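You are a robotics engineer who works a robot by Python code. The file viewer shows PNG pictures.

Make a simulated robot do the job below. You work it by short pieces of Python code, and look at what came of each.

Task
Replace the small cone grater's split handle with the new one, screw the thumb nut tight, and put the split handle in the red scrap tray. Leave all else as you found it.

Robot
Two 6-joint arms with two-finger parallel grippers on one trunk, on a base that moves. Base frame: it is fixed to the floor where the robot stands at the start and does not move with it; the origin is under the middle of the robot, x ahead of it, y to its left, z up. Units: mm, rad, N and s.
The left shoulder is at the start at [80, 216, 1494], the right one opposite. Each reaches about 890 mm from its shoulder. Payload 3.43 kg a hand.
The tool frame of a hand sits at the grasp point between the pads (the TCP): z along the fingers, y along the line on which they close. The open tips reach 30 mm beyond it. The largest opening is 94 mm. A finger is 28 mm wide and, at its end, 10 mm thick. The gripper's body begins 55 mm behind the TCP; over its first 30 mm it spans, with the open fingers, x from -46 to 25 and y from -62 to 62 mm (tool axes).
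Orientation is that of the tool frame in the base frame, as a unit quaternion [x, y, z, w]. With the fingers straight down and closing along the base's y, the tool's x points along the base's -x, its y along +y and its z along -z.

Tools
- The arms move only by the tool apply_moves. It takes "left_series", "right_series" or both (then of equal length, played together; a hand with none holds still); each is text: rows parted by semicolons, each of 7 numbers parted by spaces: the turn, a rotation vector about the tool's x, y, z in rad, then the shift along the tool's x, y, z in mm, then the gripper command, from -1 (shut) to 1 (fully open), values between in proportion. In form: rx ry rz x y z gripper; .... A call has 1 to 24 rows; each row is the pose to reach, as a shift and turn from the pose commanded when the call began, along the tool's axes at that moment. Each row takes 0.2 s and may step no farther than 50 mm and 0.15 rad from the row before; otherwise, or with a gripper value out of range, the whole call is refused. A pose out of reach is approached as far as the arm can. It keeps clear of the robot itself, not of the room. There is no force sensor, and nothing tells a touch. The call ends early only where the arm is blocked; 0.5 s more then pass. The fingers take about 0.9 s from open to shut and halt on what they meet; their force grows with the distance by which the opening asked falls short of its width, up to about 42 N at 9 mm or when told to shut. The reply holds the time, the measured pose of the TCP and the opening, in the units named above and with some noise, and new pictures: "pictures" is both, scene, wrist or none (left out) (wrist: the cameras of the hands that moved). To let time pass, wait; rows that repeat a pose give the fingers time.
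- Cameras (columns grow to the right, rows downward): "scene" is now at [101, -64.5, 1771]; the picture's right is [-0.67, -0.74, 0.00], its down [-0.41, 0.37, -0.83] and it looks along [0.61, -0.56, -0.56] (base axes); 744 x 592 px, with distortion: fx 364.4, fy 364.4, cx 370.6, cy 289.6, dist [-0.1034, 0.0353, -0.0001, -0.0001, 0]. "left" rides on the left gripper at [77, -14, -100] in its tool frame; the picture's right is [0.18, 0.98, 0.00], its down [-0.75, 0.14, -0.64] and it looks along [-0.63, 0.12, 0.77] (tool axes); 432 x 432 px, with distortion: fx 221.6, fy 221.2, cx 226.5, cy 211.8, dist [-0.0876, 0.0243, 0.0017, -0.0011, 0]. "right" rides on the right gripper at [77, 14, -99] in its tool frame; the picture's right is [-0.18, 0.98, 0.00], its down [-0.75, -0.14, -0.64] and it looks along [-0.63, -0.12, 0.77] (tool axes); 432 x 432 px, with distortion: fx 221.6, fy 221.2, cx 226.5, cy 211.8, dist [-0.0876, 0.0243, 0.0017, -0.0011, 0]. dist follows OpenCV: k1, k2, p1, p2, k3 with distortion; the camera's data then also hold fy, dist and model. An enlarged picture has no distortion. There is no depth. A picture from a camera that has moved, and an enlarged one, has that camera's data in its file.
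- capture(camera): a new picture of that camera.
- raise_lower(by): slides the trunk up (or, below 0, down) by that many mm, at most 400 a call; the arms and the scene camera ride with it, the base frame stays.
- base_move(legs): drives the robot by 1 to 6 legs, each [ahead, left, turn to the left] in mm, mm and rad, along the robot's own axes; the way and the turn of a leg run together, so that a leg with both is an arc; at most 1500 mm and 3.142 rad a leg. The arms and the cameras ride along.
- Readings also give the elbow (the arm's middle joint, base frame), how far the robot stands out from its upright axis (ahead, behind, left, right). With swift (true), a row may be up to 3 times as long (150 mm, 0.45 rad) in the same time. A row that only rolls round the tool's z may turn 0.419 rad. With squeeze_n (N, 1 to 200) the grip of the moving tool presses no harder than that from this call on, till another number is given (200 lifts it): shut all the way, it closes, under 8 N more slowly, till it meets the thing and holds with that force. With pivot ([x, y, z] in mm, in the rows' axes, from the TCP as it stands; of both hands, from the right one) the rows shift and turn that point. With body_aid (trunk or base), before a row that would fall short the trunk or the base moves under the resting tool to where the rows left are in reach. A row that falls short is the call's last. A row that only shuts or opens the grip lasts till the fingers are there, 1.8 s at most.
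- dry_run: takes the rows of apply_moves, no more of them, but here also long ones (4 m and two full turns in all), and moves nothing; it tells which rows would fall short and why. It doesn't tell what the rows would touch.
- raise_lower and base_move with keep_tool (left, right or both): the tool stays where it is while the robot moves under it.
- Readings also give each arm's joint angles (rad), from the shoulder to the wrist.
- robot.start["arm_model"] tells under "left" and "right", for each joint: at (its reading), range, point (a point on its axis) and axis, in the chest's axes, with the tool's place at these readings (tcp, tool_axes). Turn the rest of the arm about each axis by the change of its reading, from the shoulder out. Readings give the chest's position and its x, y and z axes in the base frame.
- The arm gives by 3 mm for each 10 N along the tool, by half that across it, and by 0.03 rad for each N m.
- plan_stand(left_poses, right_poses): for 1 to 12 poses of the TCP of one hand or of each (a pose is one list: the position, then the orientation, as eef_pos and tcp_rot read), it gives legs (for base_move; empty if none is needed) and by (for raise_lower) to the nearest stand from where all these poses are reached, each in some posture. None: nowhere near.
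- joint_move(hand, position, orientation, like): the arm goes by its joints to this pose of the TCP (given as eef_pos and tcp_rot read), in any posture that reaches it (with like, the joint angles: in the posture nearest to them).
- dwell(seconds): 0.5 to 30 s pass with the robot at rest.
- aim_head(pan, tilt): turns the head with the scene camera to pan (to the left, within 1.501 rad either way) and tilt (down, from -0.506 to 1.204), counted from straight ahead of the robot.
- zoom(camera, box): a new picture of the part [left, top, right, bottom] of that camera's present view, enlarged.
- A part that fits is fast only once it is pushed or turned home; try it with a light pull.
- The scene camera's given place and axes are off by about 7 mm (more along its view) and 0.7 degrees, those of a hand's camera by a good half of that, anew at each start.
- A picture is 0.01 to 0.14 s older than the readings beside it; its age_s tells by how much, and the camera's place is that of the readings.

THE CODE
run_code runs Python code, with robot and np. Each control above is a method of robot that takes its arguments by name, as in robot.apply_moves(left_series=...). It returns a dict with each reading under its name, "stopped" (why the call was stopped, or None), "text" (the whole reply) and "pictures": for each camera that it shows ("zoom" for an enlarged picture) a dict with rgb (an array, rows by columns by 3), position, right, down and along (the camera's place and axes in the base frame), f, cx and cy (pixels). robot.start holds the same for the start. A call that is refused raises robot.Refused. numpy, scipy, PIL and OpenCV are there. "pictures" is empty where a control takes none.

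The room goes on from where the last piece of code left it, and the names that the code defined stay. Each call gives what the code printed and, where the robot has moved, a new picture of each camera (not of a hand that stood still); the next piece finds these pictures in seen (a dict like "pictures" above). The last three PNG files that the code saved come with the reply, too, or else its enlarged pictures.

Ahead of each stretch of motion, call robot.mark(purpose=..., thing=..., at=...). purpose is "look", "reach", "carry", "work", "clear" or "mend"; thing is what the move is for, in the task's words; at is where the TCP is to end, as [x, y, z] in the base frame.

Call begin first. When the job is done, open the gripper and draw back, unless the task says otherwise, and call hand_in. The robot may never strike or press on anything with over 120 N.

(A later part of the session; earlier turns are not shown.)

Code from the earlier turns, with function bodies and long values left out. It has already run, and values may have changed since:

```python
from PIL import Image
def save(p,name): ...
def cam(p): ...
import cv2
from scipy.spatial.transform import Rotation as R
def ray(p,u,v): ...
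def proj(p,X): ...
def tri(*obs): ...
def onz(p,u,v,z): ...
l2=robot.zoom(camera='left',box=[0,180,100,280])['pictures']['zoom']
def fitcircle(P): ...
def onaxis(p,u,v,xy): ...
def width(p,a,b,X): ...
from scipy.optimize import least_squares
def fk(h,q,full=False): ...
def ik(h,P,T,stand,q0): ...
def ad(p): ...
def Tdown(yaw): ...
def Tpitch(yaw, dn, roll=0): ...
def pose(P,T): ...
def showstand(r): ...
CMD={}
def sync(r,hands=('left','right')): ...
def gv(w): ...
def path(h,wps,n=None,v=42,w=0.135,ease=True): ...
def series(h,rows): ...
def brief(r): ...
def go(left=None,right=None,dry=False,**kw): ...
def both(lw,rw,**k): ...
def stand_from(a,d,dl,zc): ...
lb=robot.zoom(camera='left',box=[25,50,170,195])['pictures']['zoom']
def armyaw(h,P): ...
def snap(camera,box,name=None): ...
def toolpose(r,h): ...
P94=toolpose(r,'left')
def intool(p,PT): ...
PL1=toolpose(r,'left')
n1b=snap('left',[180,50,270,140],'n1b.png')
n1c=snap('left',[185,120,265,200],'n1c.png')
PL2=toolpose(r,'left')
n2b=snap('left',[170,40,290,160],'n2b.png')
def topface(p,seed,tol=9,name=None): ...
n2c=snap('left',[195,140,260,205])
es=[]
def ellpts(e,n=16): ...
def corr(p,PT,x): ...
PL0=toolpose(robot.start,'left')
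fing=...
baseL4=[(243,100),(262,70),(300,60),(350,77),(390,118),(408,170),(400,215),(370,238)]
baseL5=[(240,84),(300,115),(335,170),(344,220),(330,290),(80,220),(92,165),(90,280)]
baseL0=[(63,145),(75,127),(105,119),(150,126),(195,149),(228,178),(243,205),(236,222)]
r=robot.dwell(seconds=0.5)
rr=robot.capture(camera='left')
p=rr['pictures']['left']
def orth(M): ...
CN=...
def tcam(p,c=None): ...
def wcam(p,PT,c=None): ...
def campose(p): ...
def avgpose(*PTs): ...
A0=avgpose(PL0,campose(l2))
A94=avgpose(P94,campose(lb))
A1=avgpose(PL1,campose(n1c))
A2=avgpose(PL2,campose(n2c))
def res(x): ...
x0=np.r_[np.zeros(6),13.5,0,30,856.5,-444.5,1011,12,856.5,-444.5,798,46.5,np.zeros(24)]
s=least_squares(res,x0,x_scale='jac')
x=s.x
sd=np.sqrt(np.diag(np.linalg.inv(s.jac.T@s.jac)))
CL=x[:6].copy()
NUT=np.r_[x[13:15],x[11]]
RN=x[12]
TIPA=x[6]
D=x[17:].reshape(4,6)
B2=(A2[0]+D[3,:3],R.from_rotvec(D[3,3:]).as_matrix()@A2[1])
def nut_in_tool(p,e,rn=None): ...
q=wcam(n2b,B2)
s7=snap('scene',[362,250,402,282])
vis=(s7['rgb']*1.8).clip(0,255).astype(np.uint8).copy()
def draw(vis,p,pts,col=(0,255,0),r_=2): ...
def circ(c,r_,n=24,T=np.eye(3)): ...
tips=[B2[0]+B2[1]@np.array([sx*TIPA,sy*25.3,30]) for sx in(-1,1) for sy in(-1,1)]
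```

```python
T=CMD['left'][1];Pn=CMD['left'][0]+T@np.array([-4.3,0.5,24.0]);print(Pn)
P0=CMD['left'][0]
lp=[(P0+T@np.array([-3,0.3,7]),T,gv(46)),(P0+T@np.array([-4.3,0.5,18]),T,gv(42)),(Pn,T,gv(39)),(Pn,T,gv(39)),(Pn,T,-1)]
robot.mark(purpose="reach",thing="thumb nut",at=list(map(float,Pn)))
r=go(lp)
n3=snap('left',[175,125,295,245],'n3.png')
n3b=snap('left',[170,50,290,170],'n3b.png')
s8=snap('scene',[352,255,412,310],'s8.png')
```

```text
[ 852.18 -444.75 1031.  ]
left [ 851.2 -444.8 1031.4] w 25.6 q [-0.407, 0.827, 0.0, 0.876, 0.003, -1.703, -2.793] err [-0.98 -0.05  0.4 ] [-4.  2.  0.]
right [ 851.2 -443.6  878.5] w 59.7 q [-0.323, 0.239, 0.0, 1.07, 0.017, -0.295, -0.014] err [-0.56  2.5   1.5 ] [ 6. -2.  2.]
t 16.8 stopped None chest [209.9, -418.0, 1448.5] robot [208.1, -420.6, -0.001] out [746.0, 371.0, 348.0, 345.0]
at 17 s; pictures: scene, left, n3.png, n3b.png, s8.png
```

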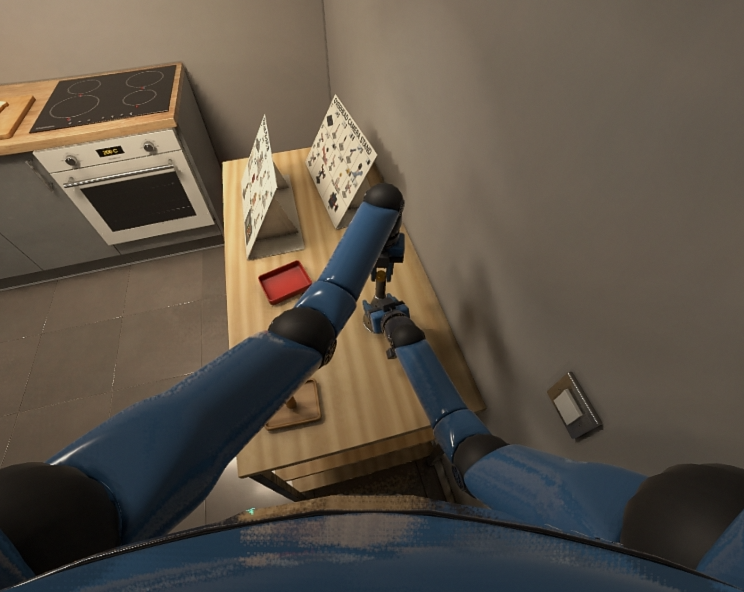

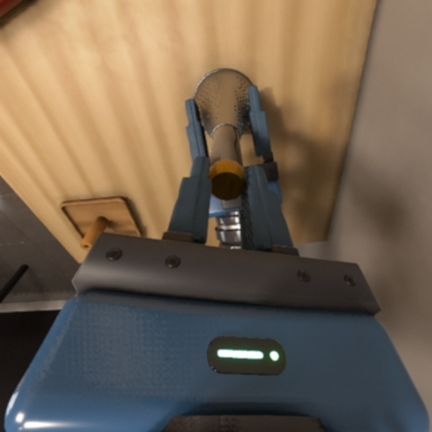

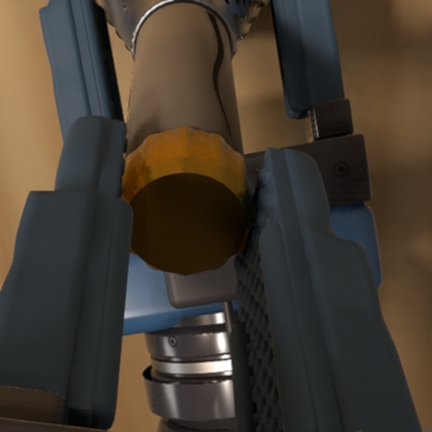

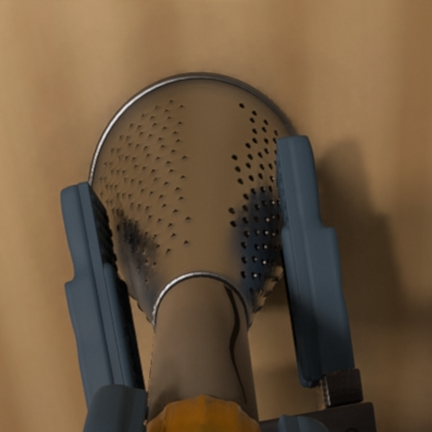

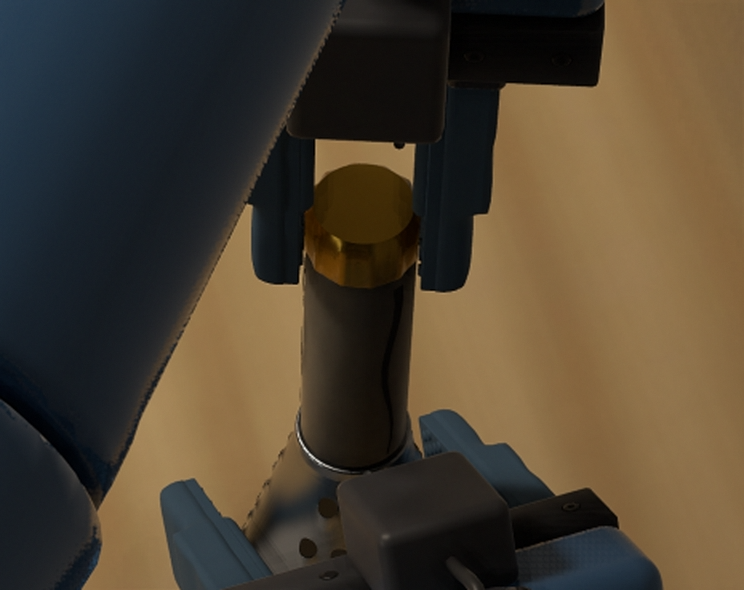

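```python
e,v=topface(n3,(188,225),tol=10);print(e,nut_in_tool(n3,e))
def rollrows(h,ang,dz=0.0,g=None,step=0.4):
    """ang about the tool's z (negative = anticlockwise from above); dz up in mm"""
    P0,T0,g0=CMD[h];g=g0 if g is None else g
    n=3
    while True:
        k=np.arange(n)+0.5;wt=np.minimum(1,np.minimum(k+0.3,n-k+0.4)/2.2);f=np.cumsum(wt)/wt.sum()
        if abs(ang)*wt.max()/wt.sum()<=step: break
        n+=1
    return [(P0+np.array([0,0,dz*s_]),T0@R.from_rotvec([0,0,ang*s_]).as_matrix(),g) for s_ in f]
lp=rollrows('left',-5.6,dz=1.5);print(len(lp),series('left',lp))
_=go(lp,dry=True)
robot.mark(purpose="work",thing="thumb nut",at=list(map(float,lp[-1][0])))
r=go(lp)
n4=snap('left',[175,125,295,245],'n4.png')
n4b=snap('left',[170,50,290,170],'n4b.png')
s9=snap('scene',[352,255,412,310],'s9.png')
```

```text
((180.9515380859375, 223.64393615722656), (100.32892608642578, 102.77788543701172), 137.2972869873047) [-5.64  0.43 27.53]
16 -0.00000 -0.00000 -0.14088 0.00 -0.00 -0.04 -1.0000; -0.00000 -0.00000 -0.45786 0.00 -0.00 -0.12 -1.0000; -0.00000 -0.00000 -0.84528 0.00 -0.00 -0.23 -1.0000; -0.00000 -0.00000 -1.23270 0.00 -0.00 -0.33 -1.0000; 0.00000 0.00000 -1.62013 0.00 -0.00 -0.43 -1.0000; 0.00000 0.00000 -2.00755 0.00 -0.00 -0.54 -1.0000; -0.00000 0.00000 -2.39497 0.00 -0.00 -0.64 -1.0000; -0.00000 0.00000 -2.78239 0.00 -0.00 -0.75 -1.0000; 0.00000 -0.00000 -3.16981 0.00 -0.00 -0.85 -1.0000; 0.00000 -0.00000 -3.55723 0.00 -0.00 -0.95 -1.0000; 0.00000 -0.00000 -3.94465 0.00 -0.00 -1.06 -1.0000; 0.00000 -0.00000 -4.33208 0.00 -0.00 -1.16 -1.0000; -0.00000 0.00000 -4.71950 0.00 -0.00 -1.26 -1.0000; -0.00000 0.00000 -5.10692 0.00 -0.00 -1.37 -1.0000; -0.00000 0.00000 -5.44151 0.00 -0.00 -1.46 -1.0000; -0.00000 -0.00000 -5.60000 0.00 -0.00 -1.50 -1.0000
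every row is in reach
left [ 851.7 -445.2 1031.5] w 25.4 q [-0.408, 0.826, 0.0, 0.883, -0.002, -1.709, 2.81] err [-0.48 -0.45 -1.  ] [ 2. -1.  5.]
right [ 851.2 -443.6  878.6] w 59.3 q [-0.323, 0.237, 0.0, 1.072, 0.024, -0.295, -0.021] err [-0.56  2.5   1.6 ] [6. 0. 4.]
t 20.4 stopped None chest [210.4, -418.0, 1448.5] robot [208.1, -420.7, -0.001] out [734.0, 371.0, 348.0, 345.0]
at 20 s; pictures: scene, left, n4.png, n4b.png, s9.png
```

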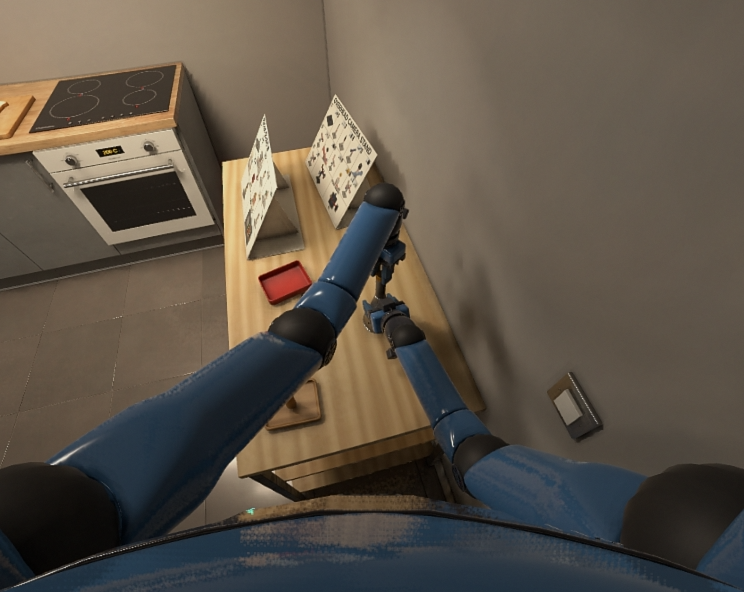

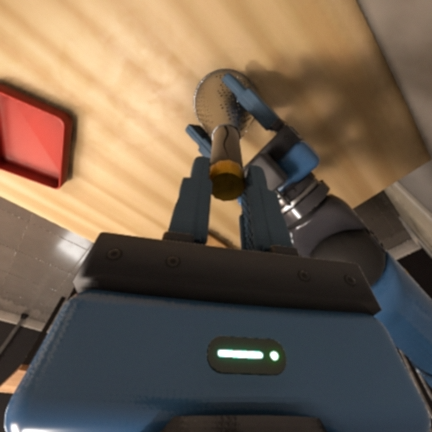

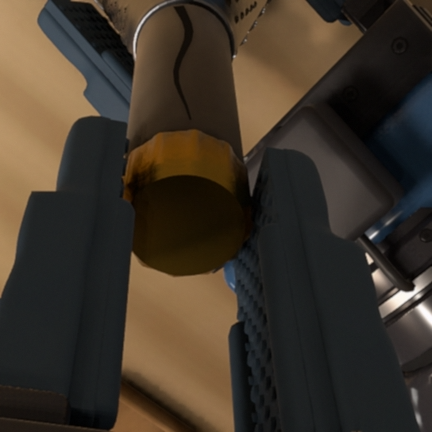

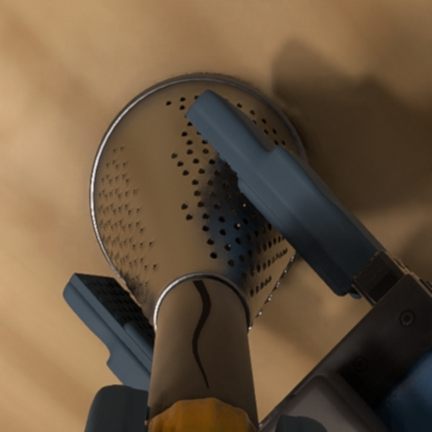

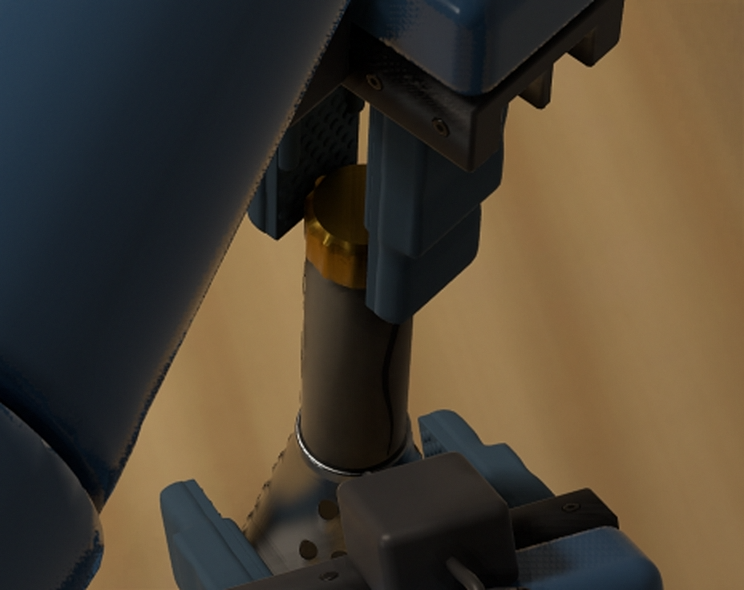

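```python
def bright(a,g=0.55): return (255*(a/255.)**g).astype(np.uint8)
def crop(p,b,k=3): return cv2.resize(bright(p['rgb'][b[1]:b[3],b[0]:b[2]]),None,fx=k,fy=k,interpolation=cv2.INTER_CUBIC)
Image.fromarray(np.hstack([crop(n3,(110,110,270,290),4),crop(n4,(110,110,270,290),4)])).save('v.png')
Image.fromarray(np.hstack([crop(s8,(290,150,430,310),4),crop(s9,(290,150,430,310),4)])).save('g.png')
def shift(a,b_,box):
    A=cv2.cvtColor(a['rgb'],cv2.COLOR_RGB2GRAY).astype(np.float32);B=cv2.cvtColor(b_['rgb'],cv2.COLOR_RGB2GRAY).astype(np.float32)
    t=A[box[1]:box[3],box[0]:box[2]];m=14
    c=cv2.matchTemplate(B[box[1]-m:box[3]+m,box[0]-m:box[2]+m],t,cv2.TM_CCOEFF_NORMED)
    c2=cv2.resize(c,None,fx=10,fy=10,interpolation=cv2.INTER_CUBIC);j,i=np.unravel_index(c2.argmax(),c2.shape)
    return round((i-4.5)/10-m,1),round((j-4.5)/10-m,1),round(float(c.max()),2)
print('neck',shift(s8,s9,(290,420,345,480)),'holes',shift(s8,s9,(290,490,338,570)),'nut bottom',shift(s8,s9,(308,262,362,300)),'crack',shift(s8,s9,(372,340,405,450)))
```

```text
neck (np.float64(-0.2), np.float64(1.6), 0.99) holes (np.float64(0.2), np.float64(1.6), 0.99) nut bottom (np.float64(4.9), np.float64(1.6), 0.62) crack (np.float64(0.3), np.float64(1.3), 0.98)
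at 20 s; pictures: v.png, g.png
```

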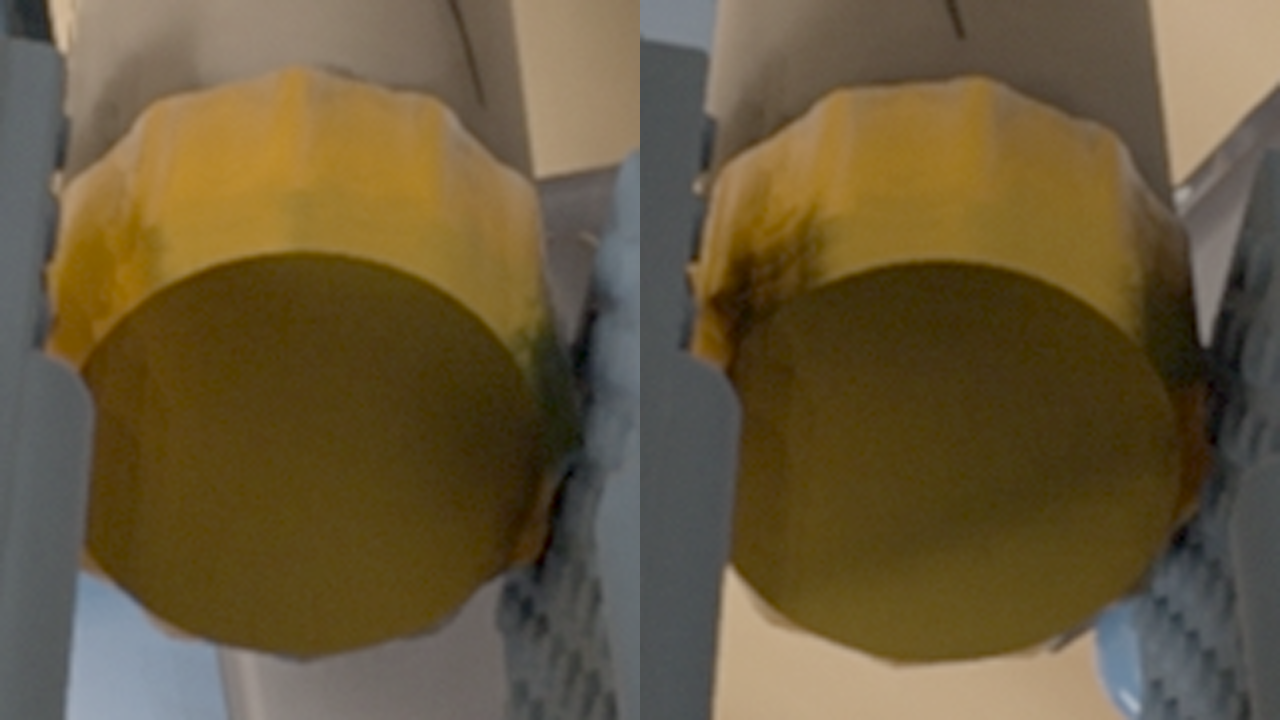

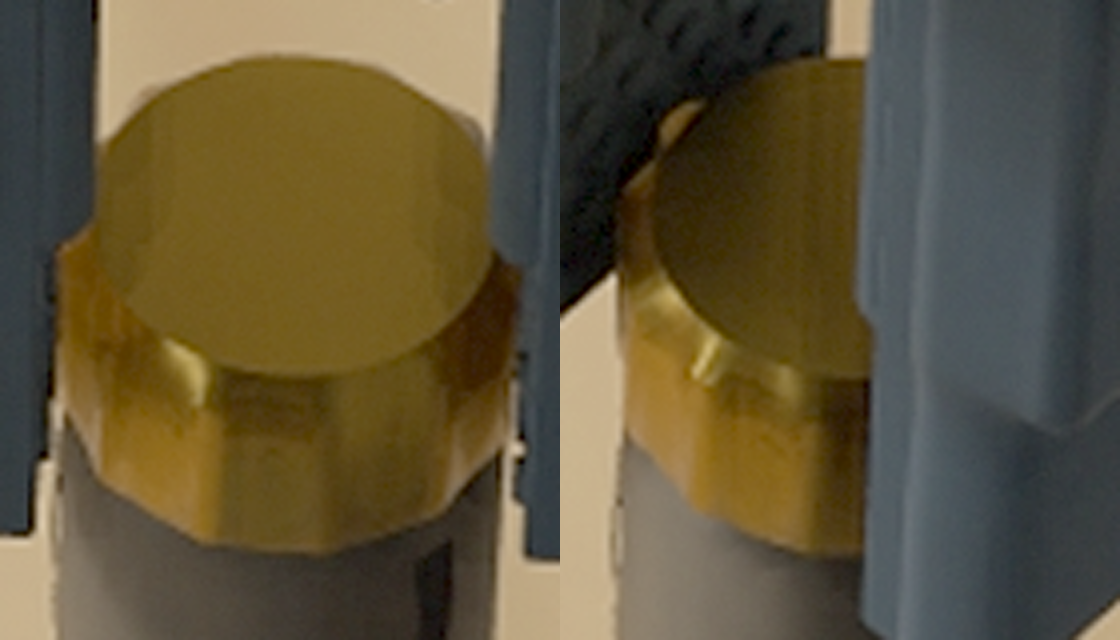

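```python
lp=rollrows('left',-0.16,dz=1.5)
robot.mark(purpose="work",thing="thumb nut",at=list(map(float,lp[-1][0])))
r=go(lp)
n5=snap('left',[175,125,295,245])
n5b=snap('left',[170,50,290,170])
s10=snap('scene',[352,255,412,310])
Image.fromarray(np.hstack([crop(n4,(110,110,270,290),4),crop(n5,(110,110,270,290),4)])).save('v.png')
Image.fromarray(np.hstack([crop(s9,(290,150,430,310),4),crop(s10,(290,150,430,310),4)])).save('g.png')
print('neck',shift(s9,s10,(290,420,345,480)),'holes',shift(s9,s10,(290,490,338,570)),'crack',shift(s9,s10,(372,340,405,450)))
```

```text
left [ 851.8 -445.3 1031.6] w 25.4 q [-0.408, 0.826, 0.0, 0.885, -0.002, -1.71, 2.965] err [-0.38 -0.55 -2.4 ] [ 1. -2. -1.]
right [ 851.2 -443.6  878.6] w 59.3 q [-0.323, 0.236, 0.0, 1.073, 0.021, -0.297, -0.017] err [-0.56  2.5   1.6 ] [ 7. -2. -0.]
t 21.4 stopped None chest [211.3, -417.8, 1448.6] robot [208.2, -420.7, -0.001] out [740.0, 371.0, 348.0, 345.0]
neck (np.float64(-0.3), np.float64(-0.2), 0.99) holes (np.float64(-0.2), np.float64(-0.1), 0.99) crack (np.float64(-0.2), np.float64(-0.2), 0.99)
at 21 s; pictures: scene, left, v.png, g.png
```

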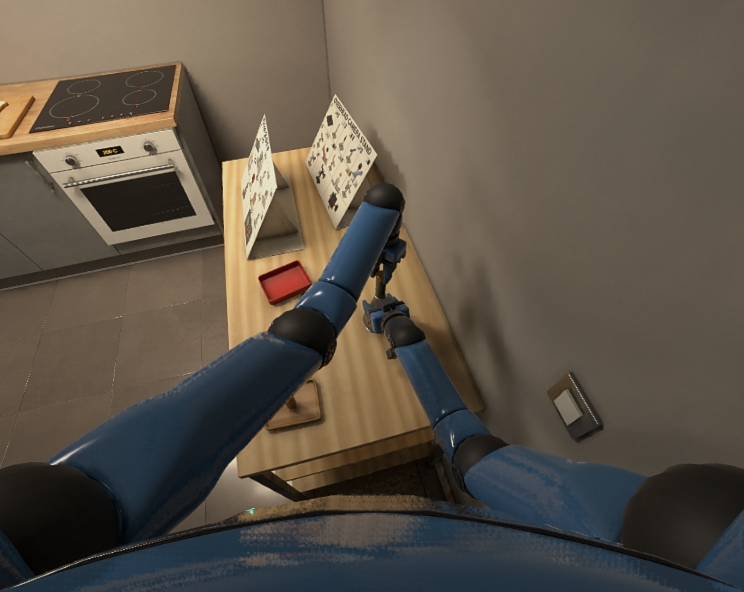

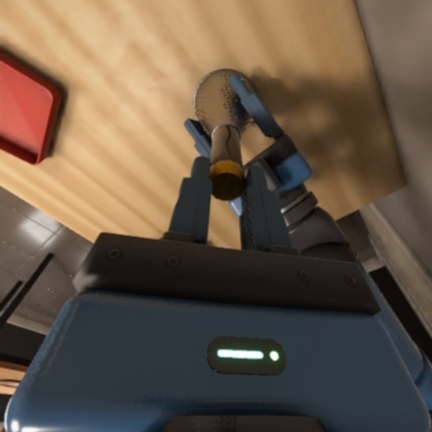

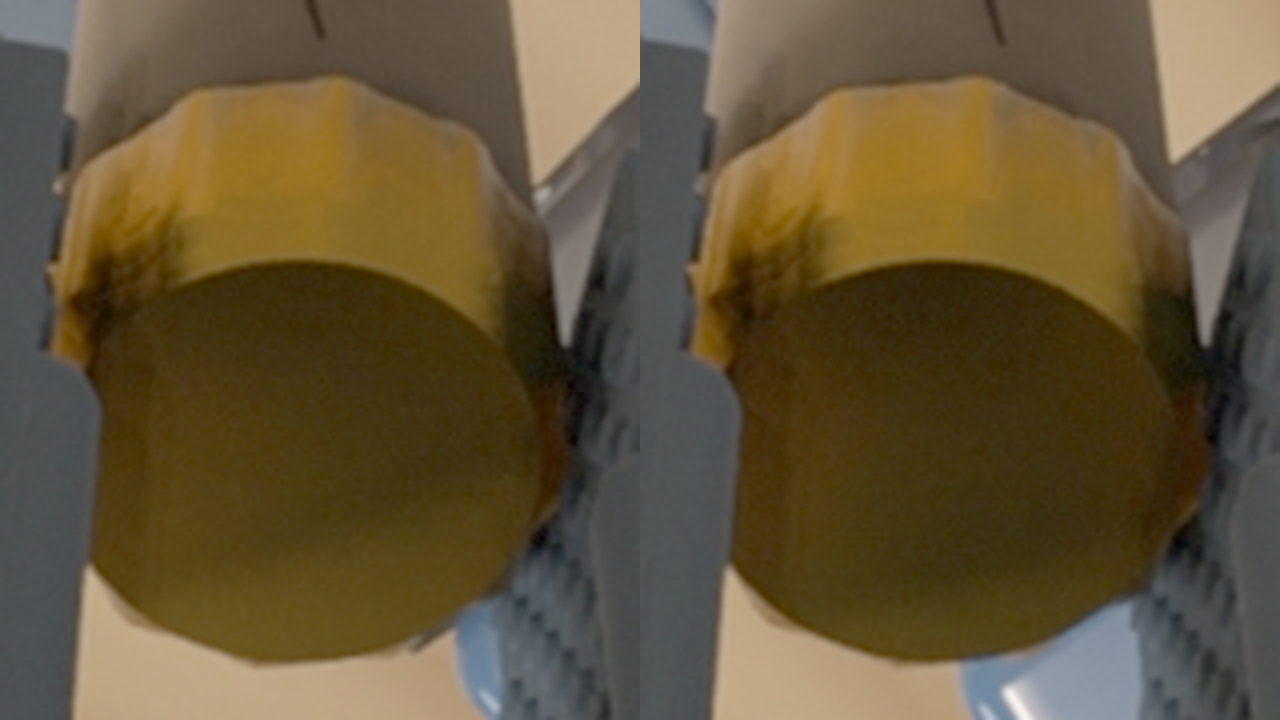

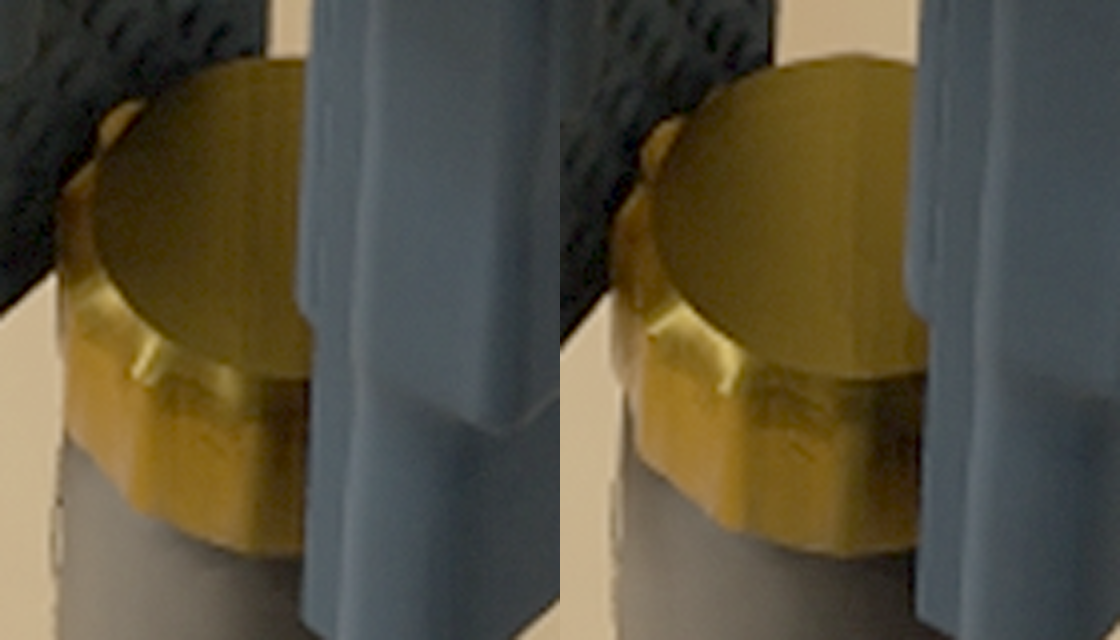

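```python
def regrip(ang,z,w=40):
    P0,T0,_=CMD['left']
    rows=[(P0,T0,gv(w))]+rollrows('left',ang,dz=z-P0[2],g=gv(w),step=0.415)
    rows.append((rows[-1][0],rows[-1][1],-1))
    return rows
robot.mark(purpose="work",thing="thumb nut",at=[852.2,-444.8,1034])
r=go(regrip(5.8,1031.8))
n6=snap('left',[175,125,295,245]);s11=snap('scene',[352,255,412,310])
if not r['stopped'] and 24<r['left_gripper_width']<28:
    r=go(rollrows('left',-5.75,dz=3.2))
n7=snap('left',[175,125,295,245]);n7b=snap('left',[170,50,290,170]);s12=snap('scene',[352,255,412,310])
Image.fromarray(np.hstack([crop(n6,(110,110,270,290),4),crop(n7,(110,110,270,290),4)])).save('v.png')
Image.fromarray(np.hstack([crop(s11,(290,130,430,310),4),crop(s12,(290,130,430,310),4)])).save('g.png')
print('neck',shift(s10,s11,(290,420,345,480)),shift(s10,s12,(290,420,345,480)),'holes',shift(s10,s12,(290,490,338,570)),'crack',shift(s10,s12,(372,340,405,450)))
```

```text
left [ 850.6 -443.5 1033. ] w 25.5 q [-0.407, 0.822, 0.0, 0.892, 0.002, -1.712, -2.833] err [-1.58  1.25  1.2 ] [-2. -2.  2.]
right [ 851.2 -443.5  878.6] w 59.3 q [-0.323, 0.237, 0.0, 1.07, 0.017, -0.293, -0.014] err [-0.56  2.6   1.6 ] [ 4. -0.  3.]
t 26.1 stopped None chest [210.1, -418.0, 1448.0] robot [208.2, -420.7, -0.001] out [745.0, 371.0, 348.0, 345.0]
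left [ 852.2 -443.9 1034.5] w 25.2 q [-0.405, 0.826, 0.0, 0.89, 0.003, -1.716, 2.915] err [ 0.02  0.85 -0.5 ] [-2.  1.  1.]
right [ 851.6 -445.   878.6] w 59.1 q [-0.323, 0.237, 0.0, 1.072, 0.017, -0.297, -0.016] err [-0.16  1.1   1.6 ] [ 4. -0.  3.]
t 29.7 stopped None chest [210.7, -417.4, 1447.9] robot [208.1, -420.7, -0.001] out [739.0, 371.0, 348.0, 345.0]
neck (np.float64(-0.3), np.float64(-0.3), 0.99) (np.float64(-1.6), np.float64(-2.2), 0.97) holes (np.float64(-1.2), np.float64(-1.8), 0.99) crack (np.float64(-1.7), np.float64(-2.3), 0.98)
at 30 s; pictures: scene, v.png, g.png
```

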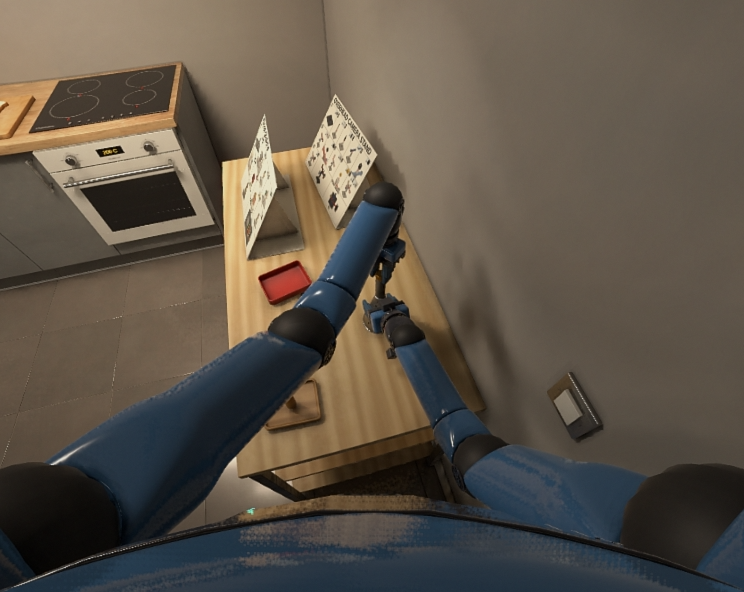

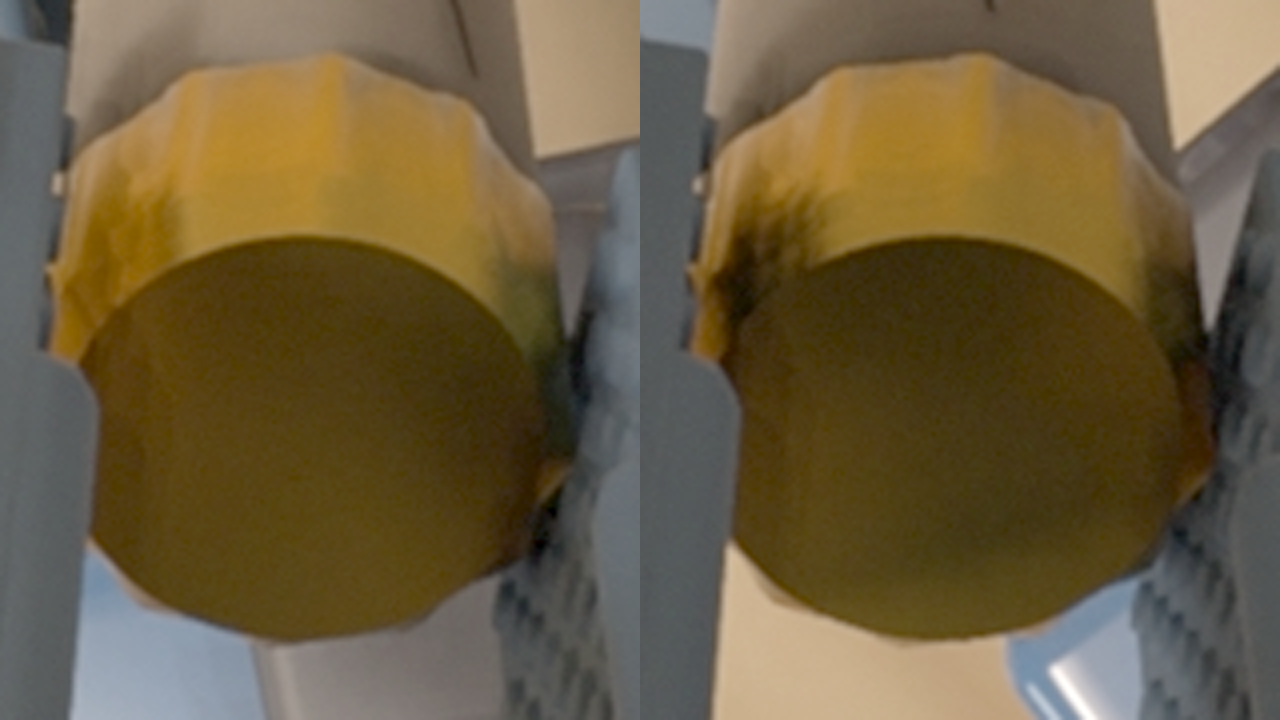

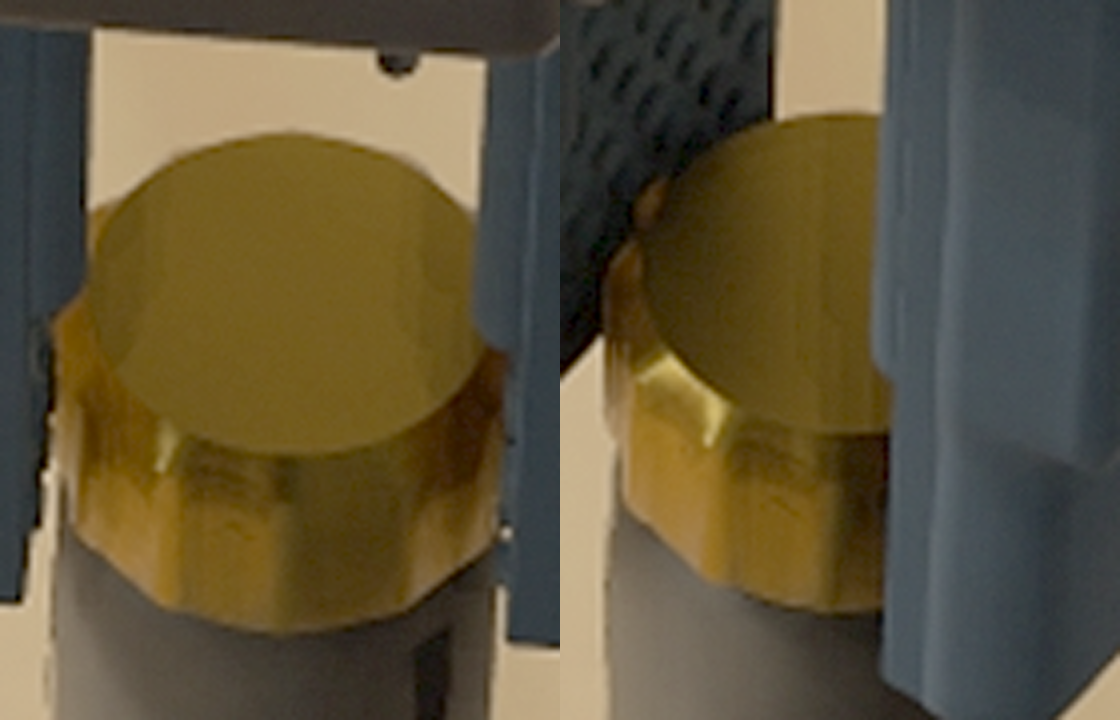

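```python
def nutrise(p):
    im=cv2.GaussianBlur(p['rgb'].astype(np.float32),(0,0),0.8)
    dx,dy,_=shift(s8,p,(290,420,345,480));u=int(round(361+dx))
    col=im[120:200,u-3:u+4,2].mean(1);g=-np.gradient(col);k=int(g.argmax());k2=k+0.5*(g[k-1]-g[k+1])/(g[k-1]-2*g[k]+g[k+1])
    return round(float((164.2-(120+k2-dy))/2.6),2),(float(dx),float(dy))
print([nutrise(p) for p in(s8,s10,s11,s12)])
def unstroke(zg,dz=3.3):
    global pa,pb,sa_,sb_
    r=go(regrip(5.75,zg))
    pa=snap('left',[175,125,295,245]);sa_=snap('scene',[352,255,412,310])
    if not r['stopped'] and 24<r['left_gripper_width']<28:
        r=go(rollrows('left',-5.75,dz=dz))
    pb=snap('left',[175,125,295,245]);sb_=snap('scene',[352,255,412,310])
    Image.fromarray(np.hstack([crop(pa,(110,110,270,290),3),crop(pb,(110,110,270,290),3)])).save('v.png')
    Image.fromarray(np.hstack([crop(sa_,(290,120,430,320),4),crop(sb_,(290,120,430,320),4)])).save('g.png')
    print('rise',nutrise(sa_),nutrise(sb_));return r
robot.mark(purpose="work",thing="thumb nut",at=[852.2,-444.8,1035.5])
r=unstroke(1032.2)
```

```text
[(0.32, (-0.2, -0.2)), (1.15, (-0.3, 1.7)), (1.23, (-0.4, 1.6)), (2.47, (-1.6, -0.2))]
left [ 850.  -444.5 1031. ] w 25.2 q [-0.407, 0.824, 0.0, 0.887, 0.0, -1.709, -2.838] err [-2.18  0.25 -1.2 ] [-2.  0. -6.]
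right [ 851.4 -444.9  878.6] w 59.5 q [-0.323, 0.237, 0.0, 1.07, 0.016, -0.293, -0.014] err [-0.36  1.2   1.6 ] [ 5. -5. -1.]
t 34.7 stopped None chest [210.3, -417.3, 1448.0] robot [208.2, -420.7, -0.001] out [745.0, 371.0, 348.0, 345.0]
left [ 851.7 -443.7 1034.4] w 25.2 q [-0.407, 0.824, 0.0, 0.892, 0.0, -1.714, 2.915] err [-0.48  1.05 -1.1 ] [-3. -1. -3.]
right [ 851.8 -444.7  878.7] w 59.5 q [-0.323, 0.237, 0.0, 1.073, 0.017, -0.297, -0.014] err [0.04 1.4  1.7 ] [ 6. -2.  2.]
t 38.3 stopped None chest [210.9, -417.2, 1448.0] robot [208.2, -420.7, -0.001] out [738.0, 371.0, 348.0, 345.0]
rise (2.19, (-1.2, 1.3)) (2.92, (-1.6, 0.6))
at 38 s; pictures: scene, v.png, g.png
```

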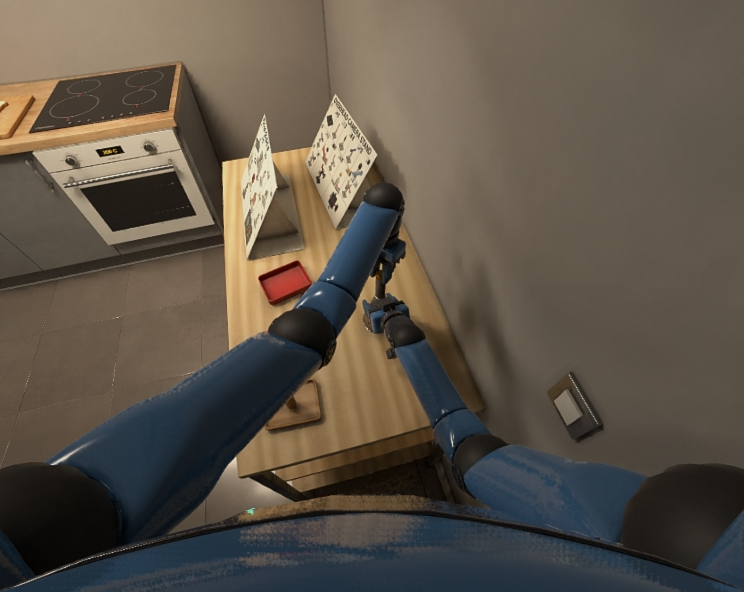

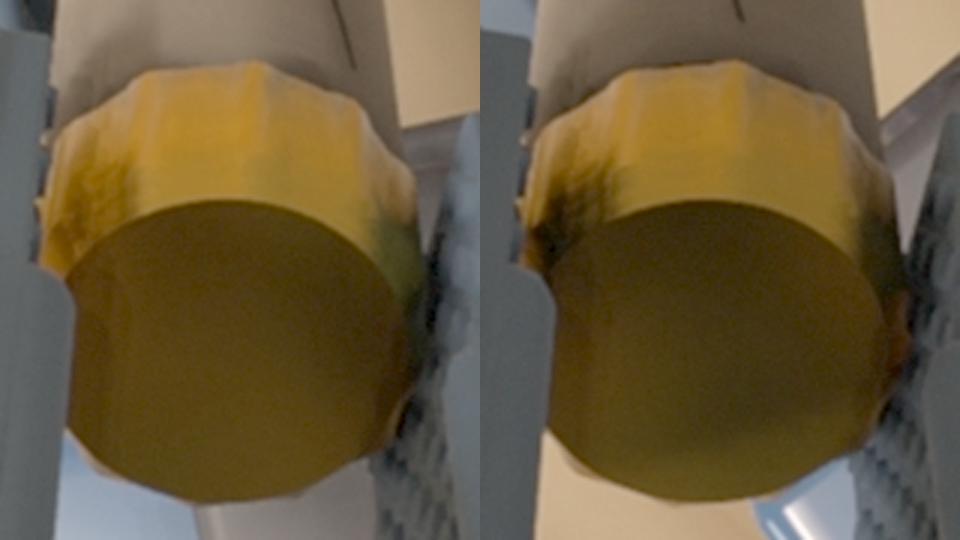

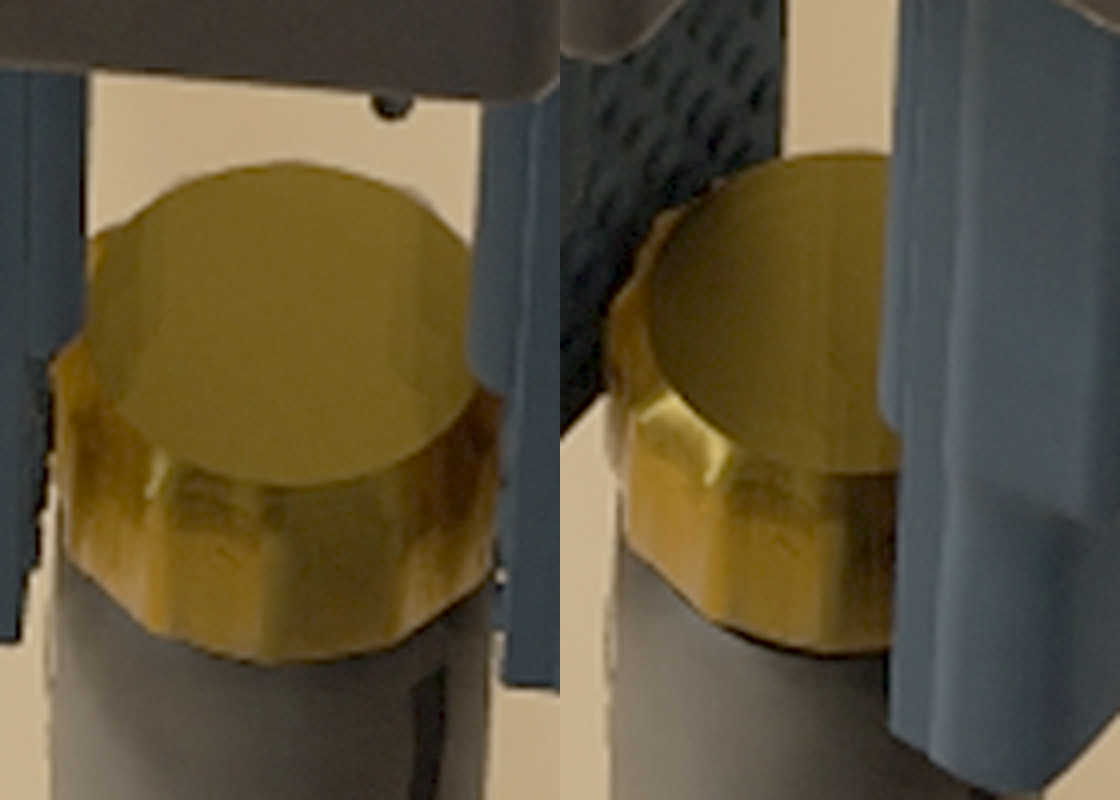

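```python
robot.mark(purpose="work",thing="thumb nut",at=[852.2,-444.8,1036.5])
r=unstroke(1033.3)
```

```text
left [ 851.8 -444.  1034.6] w 25.2 q [-0.405, 0.829, 0.0, 0.878, 0.003, -1.71, -2.838] err [-0.38  0.75  1.3 ] [ 0.  2. -4.]
right [ 851.6 -444.8  878.7] w 59.5 q [-0.323, 0.239, 0.0, 1.07, 0.016, -0.293, -0.014] err [-0.16  1.3   1.7 ] [ 5. -5.  3.]
t 43.2 stopped None chest [210.2, -417.2, 1448.0] robot [208.2, -420.7, -0.001] out [746.0, 371.0, 348.0, 345.0]
left [ 852.1 -443.6 1034.8] w 25.1 q [-0.407, 0.82, 0.0, 0.901, 0.0, -1.717, 2.915] err [-0.08  1.15 -1.8 ] [-1. -4. -3.]
right [ 851.7 -444.8  878.8] w 59.5 q [-0.325, 0.236, 0.0, 1.075, 0.014, -0.297, -0.012] err [-0.06  1.3   1.8 ] [ 5. -3.  4.]
t 46.8 stopped None chest [211.1, -417.3, 1447.9] robot [208.2, -420.7, -0.001] out [738.0, 371.0, 348.0, 345.0]
rise (3.03, (-1.6, 0.7)) (3.92, (-1.8, 1.7))
at 47 s; pictures: scene, v.png, g.png
```

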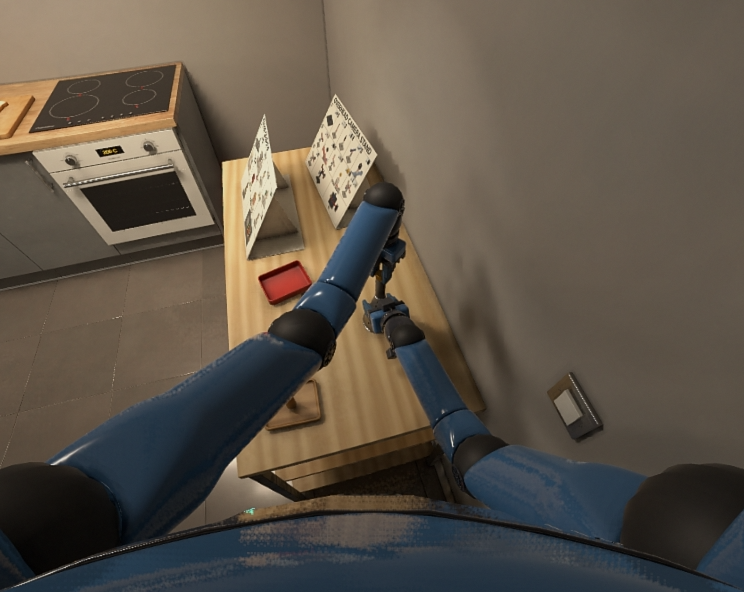

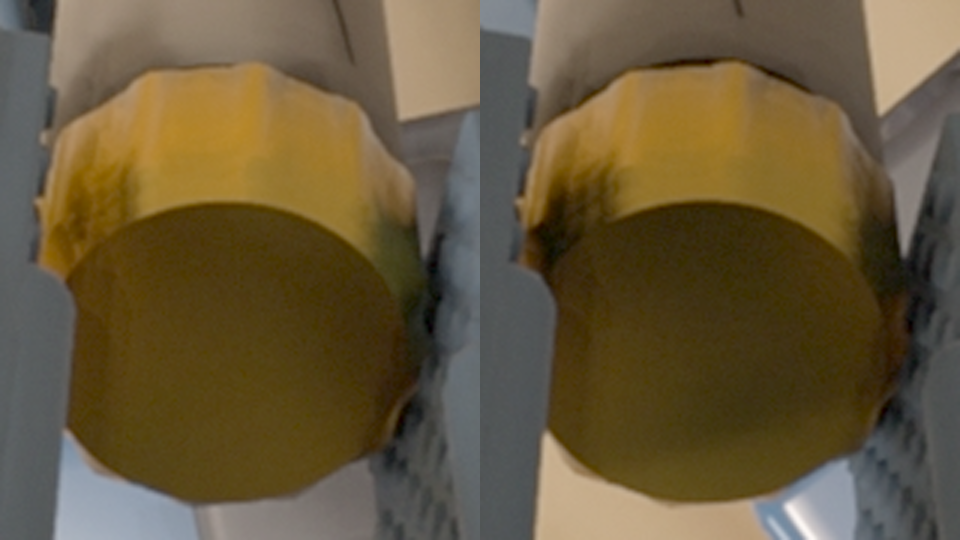

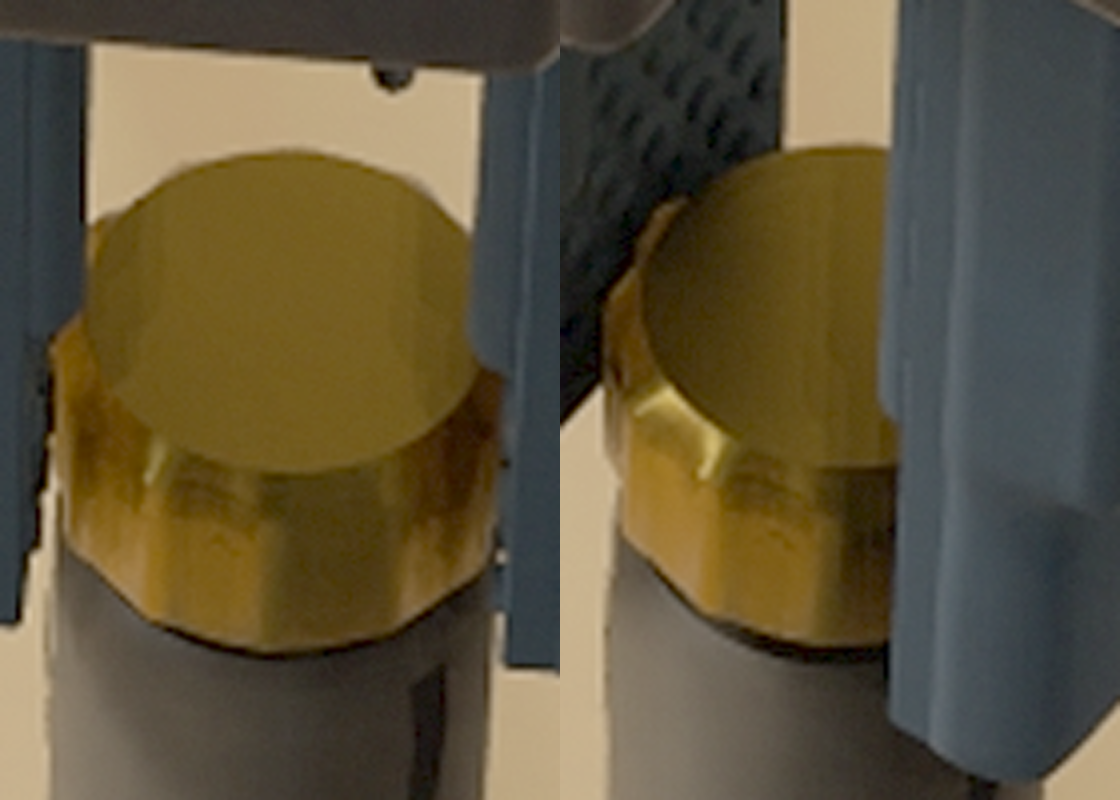

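```python
robot.mark(purpose="work",thing="thumb nut",at=[852.2,-444.8,1037.5])
r=unstroke(1034.3)
```

```text
left [ 851.  -444.7 1036.1] w 25.2 q [-0.407, 0.824, 0.0, 0.895, 0.002, -1.717, -2.836] err [-1.18  0.05  1.8 ] [-2. -2. -4.]
right [ 851.5 -444.9  878.8] w 59.4 q [-0.323, 0.237, 0.0, 1.072, 0.014, -0.293, -0.012] err [-0.26  1.2   1.8 ] [ 4. -2.  1.]
t 51.6 stopped None chest [209.2, -416.9, 1449.1] robot [208.1, -420.6, -0.001] out [745.0, 371.0, 348.0, 345.0]
left [ 851.4 -444.6 1037.8] w 25.1 q [-0.407, 0.827, 0.0, 0.897, 0.002, -1.726, 2.918] err [-0.78  0.15  0.2 ] [-0.  0.  1.]
right [ 851.4 -444.9  878.8] w 59.4 q [-0.325, 0.237, 0.0, 1.072, 0.014, -0.295, -0.012] err [-0.36  1.2   1.8 ] [ 4. -2.  1.]
t 55.3 stopped None chest [209.2, -417.1, 1449.1] robot [208.1, -420.7, -0.001] out [738.0, 371.0, 348.0, 345.0]
rise (4.15, (-0.2, 1.4)) (6.62, (-1.4, 1.4))
at 55 s; pictures: scene, left, v.png, g.png
```

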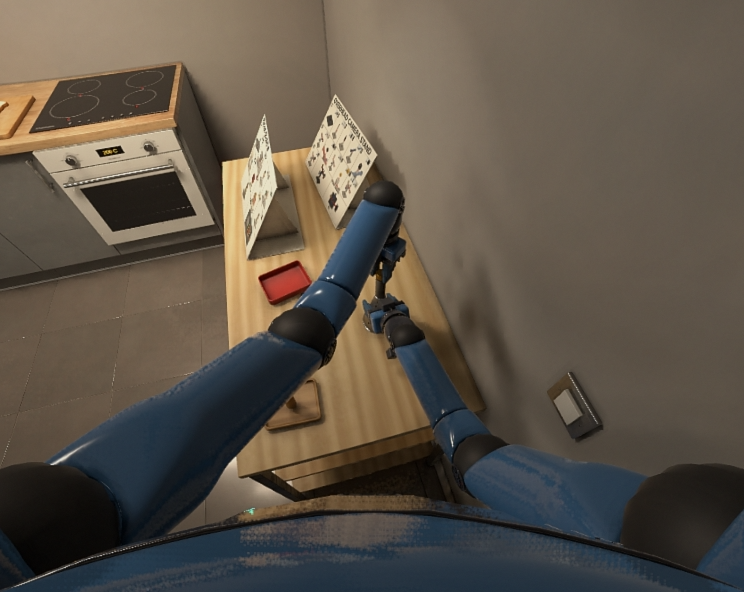

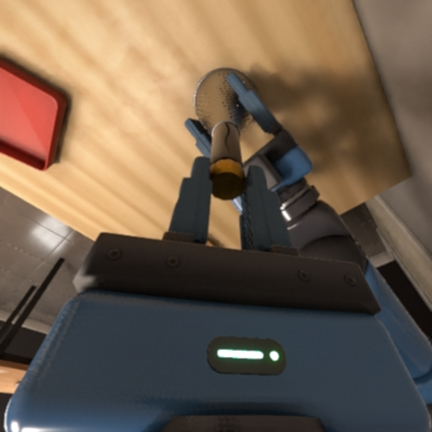

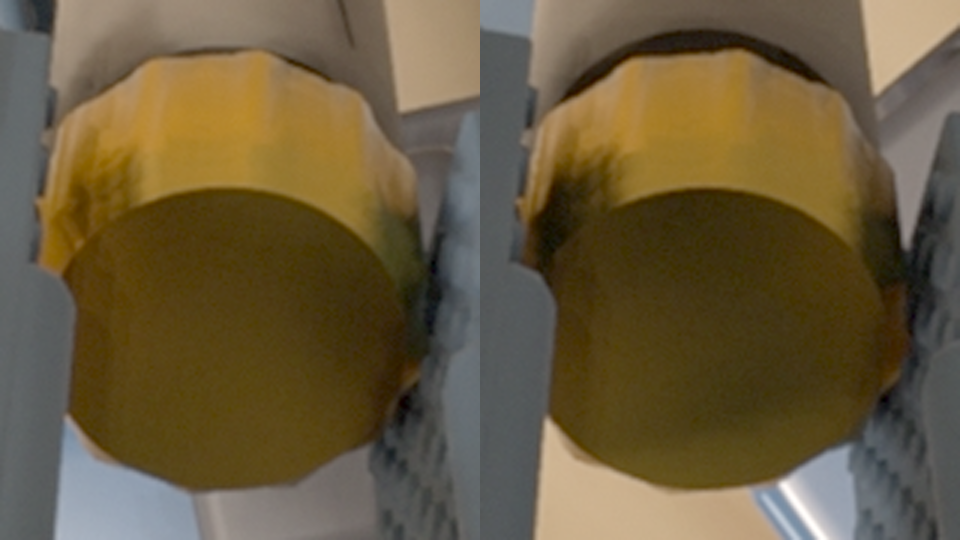

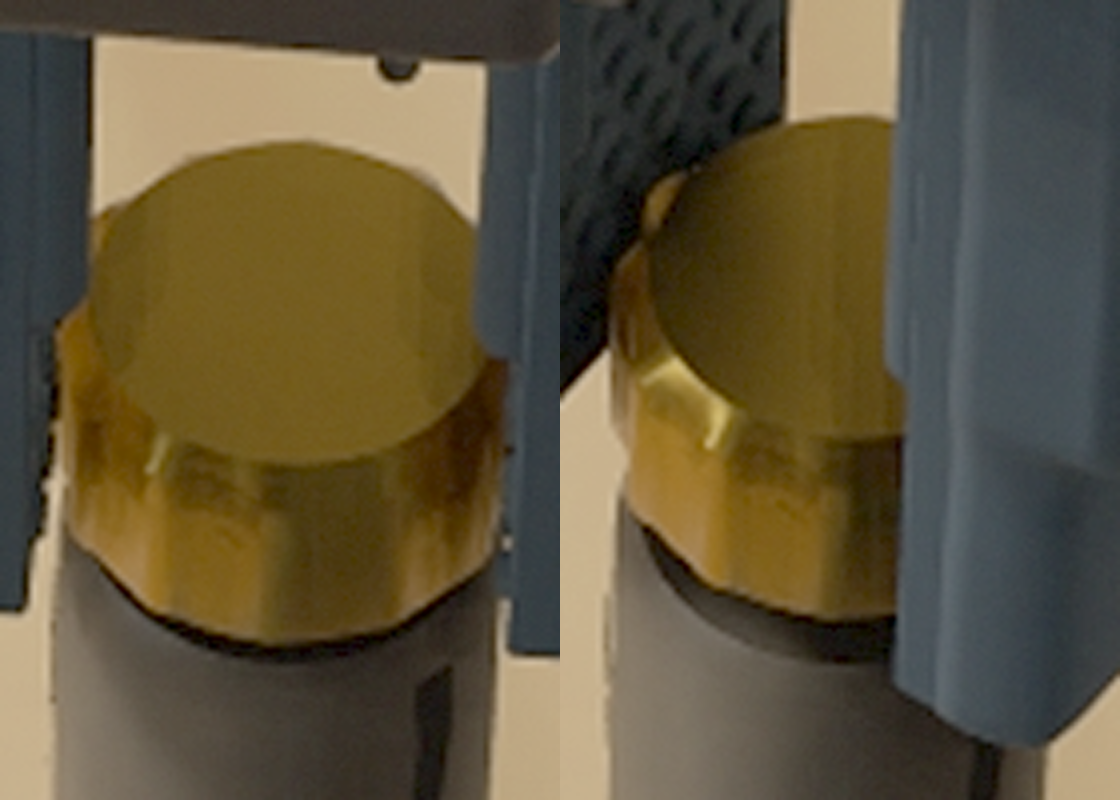

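```python
TW=CMD['left'][1].copy();print(R.from_matrix(TW@np.diag([-1,1,-1.])).as_euler('xyz'))
AX=np.array([852.2,-444.8]);PARK=np.array([770,-250.])
nutfree=pb
w=[(np.r_[AX,1056],TW,-1),(np.r_[832,-385,1048],TW,-1),(np.r_[782,-275,945],TW,-1),(np.r_[PARK,862],TW,-1),(np.r_[PARK,845],TW,-1)]
lp=path('left',w,v=38);print(len(lp));print(np.array([p[0] for p in lp]))
_=go(lp,dry=True)
```

```text
[0.   0.   2.51]
12
[[ 852.2  -444.8  1052.32]
 [ 848.73 -434.01 1054.92]
 [ 835.29 -393.93 1049.76]
 [ 823.73 -364.65 1040.41]
 [ 811.62 -337.17 1022.31]
 [ 799.75 -311.79  998.06]
 [ 789.33 -290.2   970.68]
 [ 781.57 -274.1   943.17]
 [ 775.22 -260.8   912.8 ]
 [ 770.7  -251.44  878.97]
 [ 770.   -250.    854.35]
 [ 770.   -250.    845.  ]]
every row is in reach
at 55 s; pictures: scene
```

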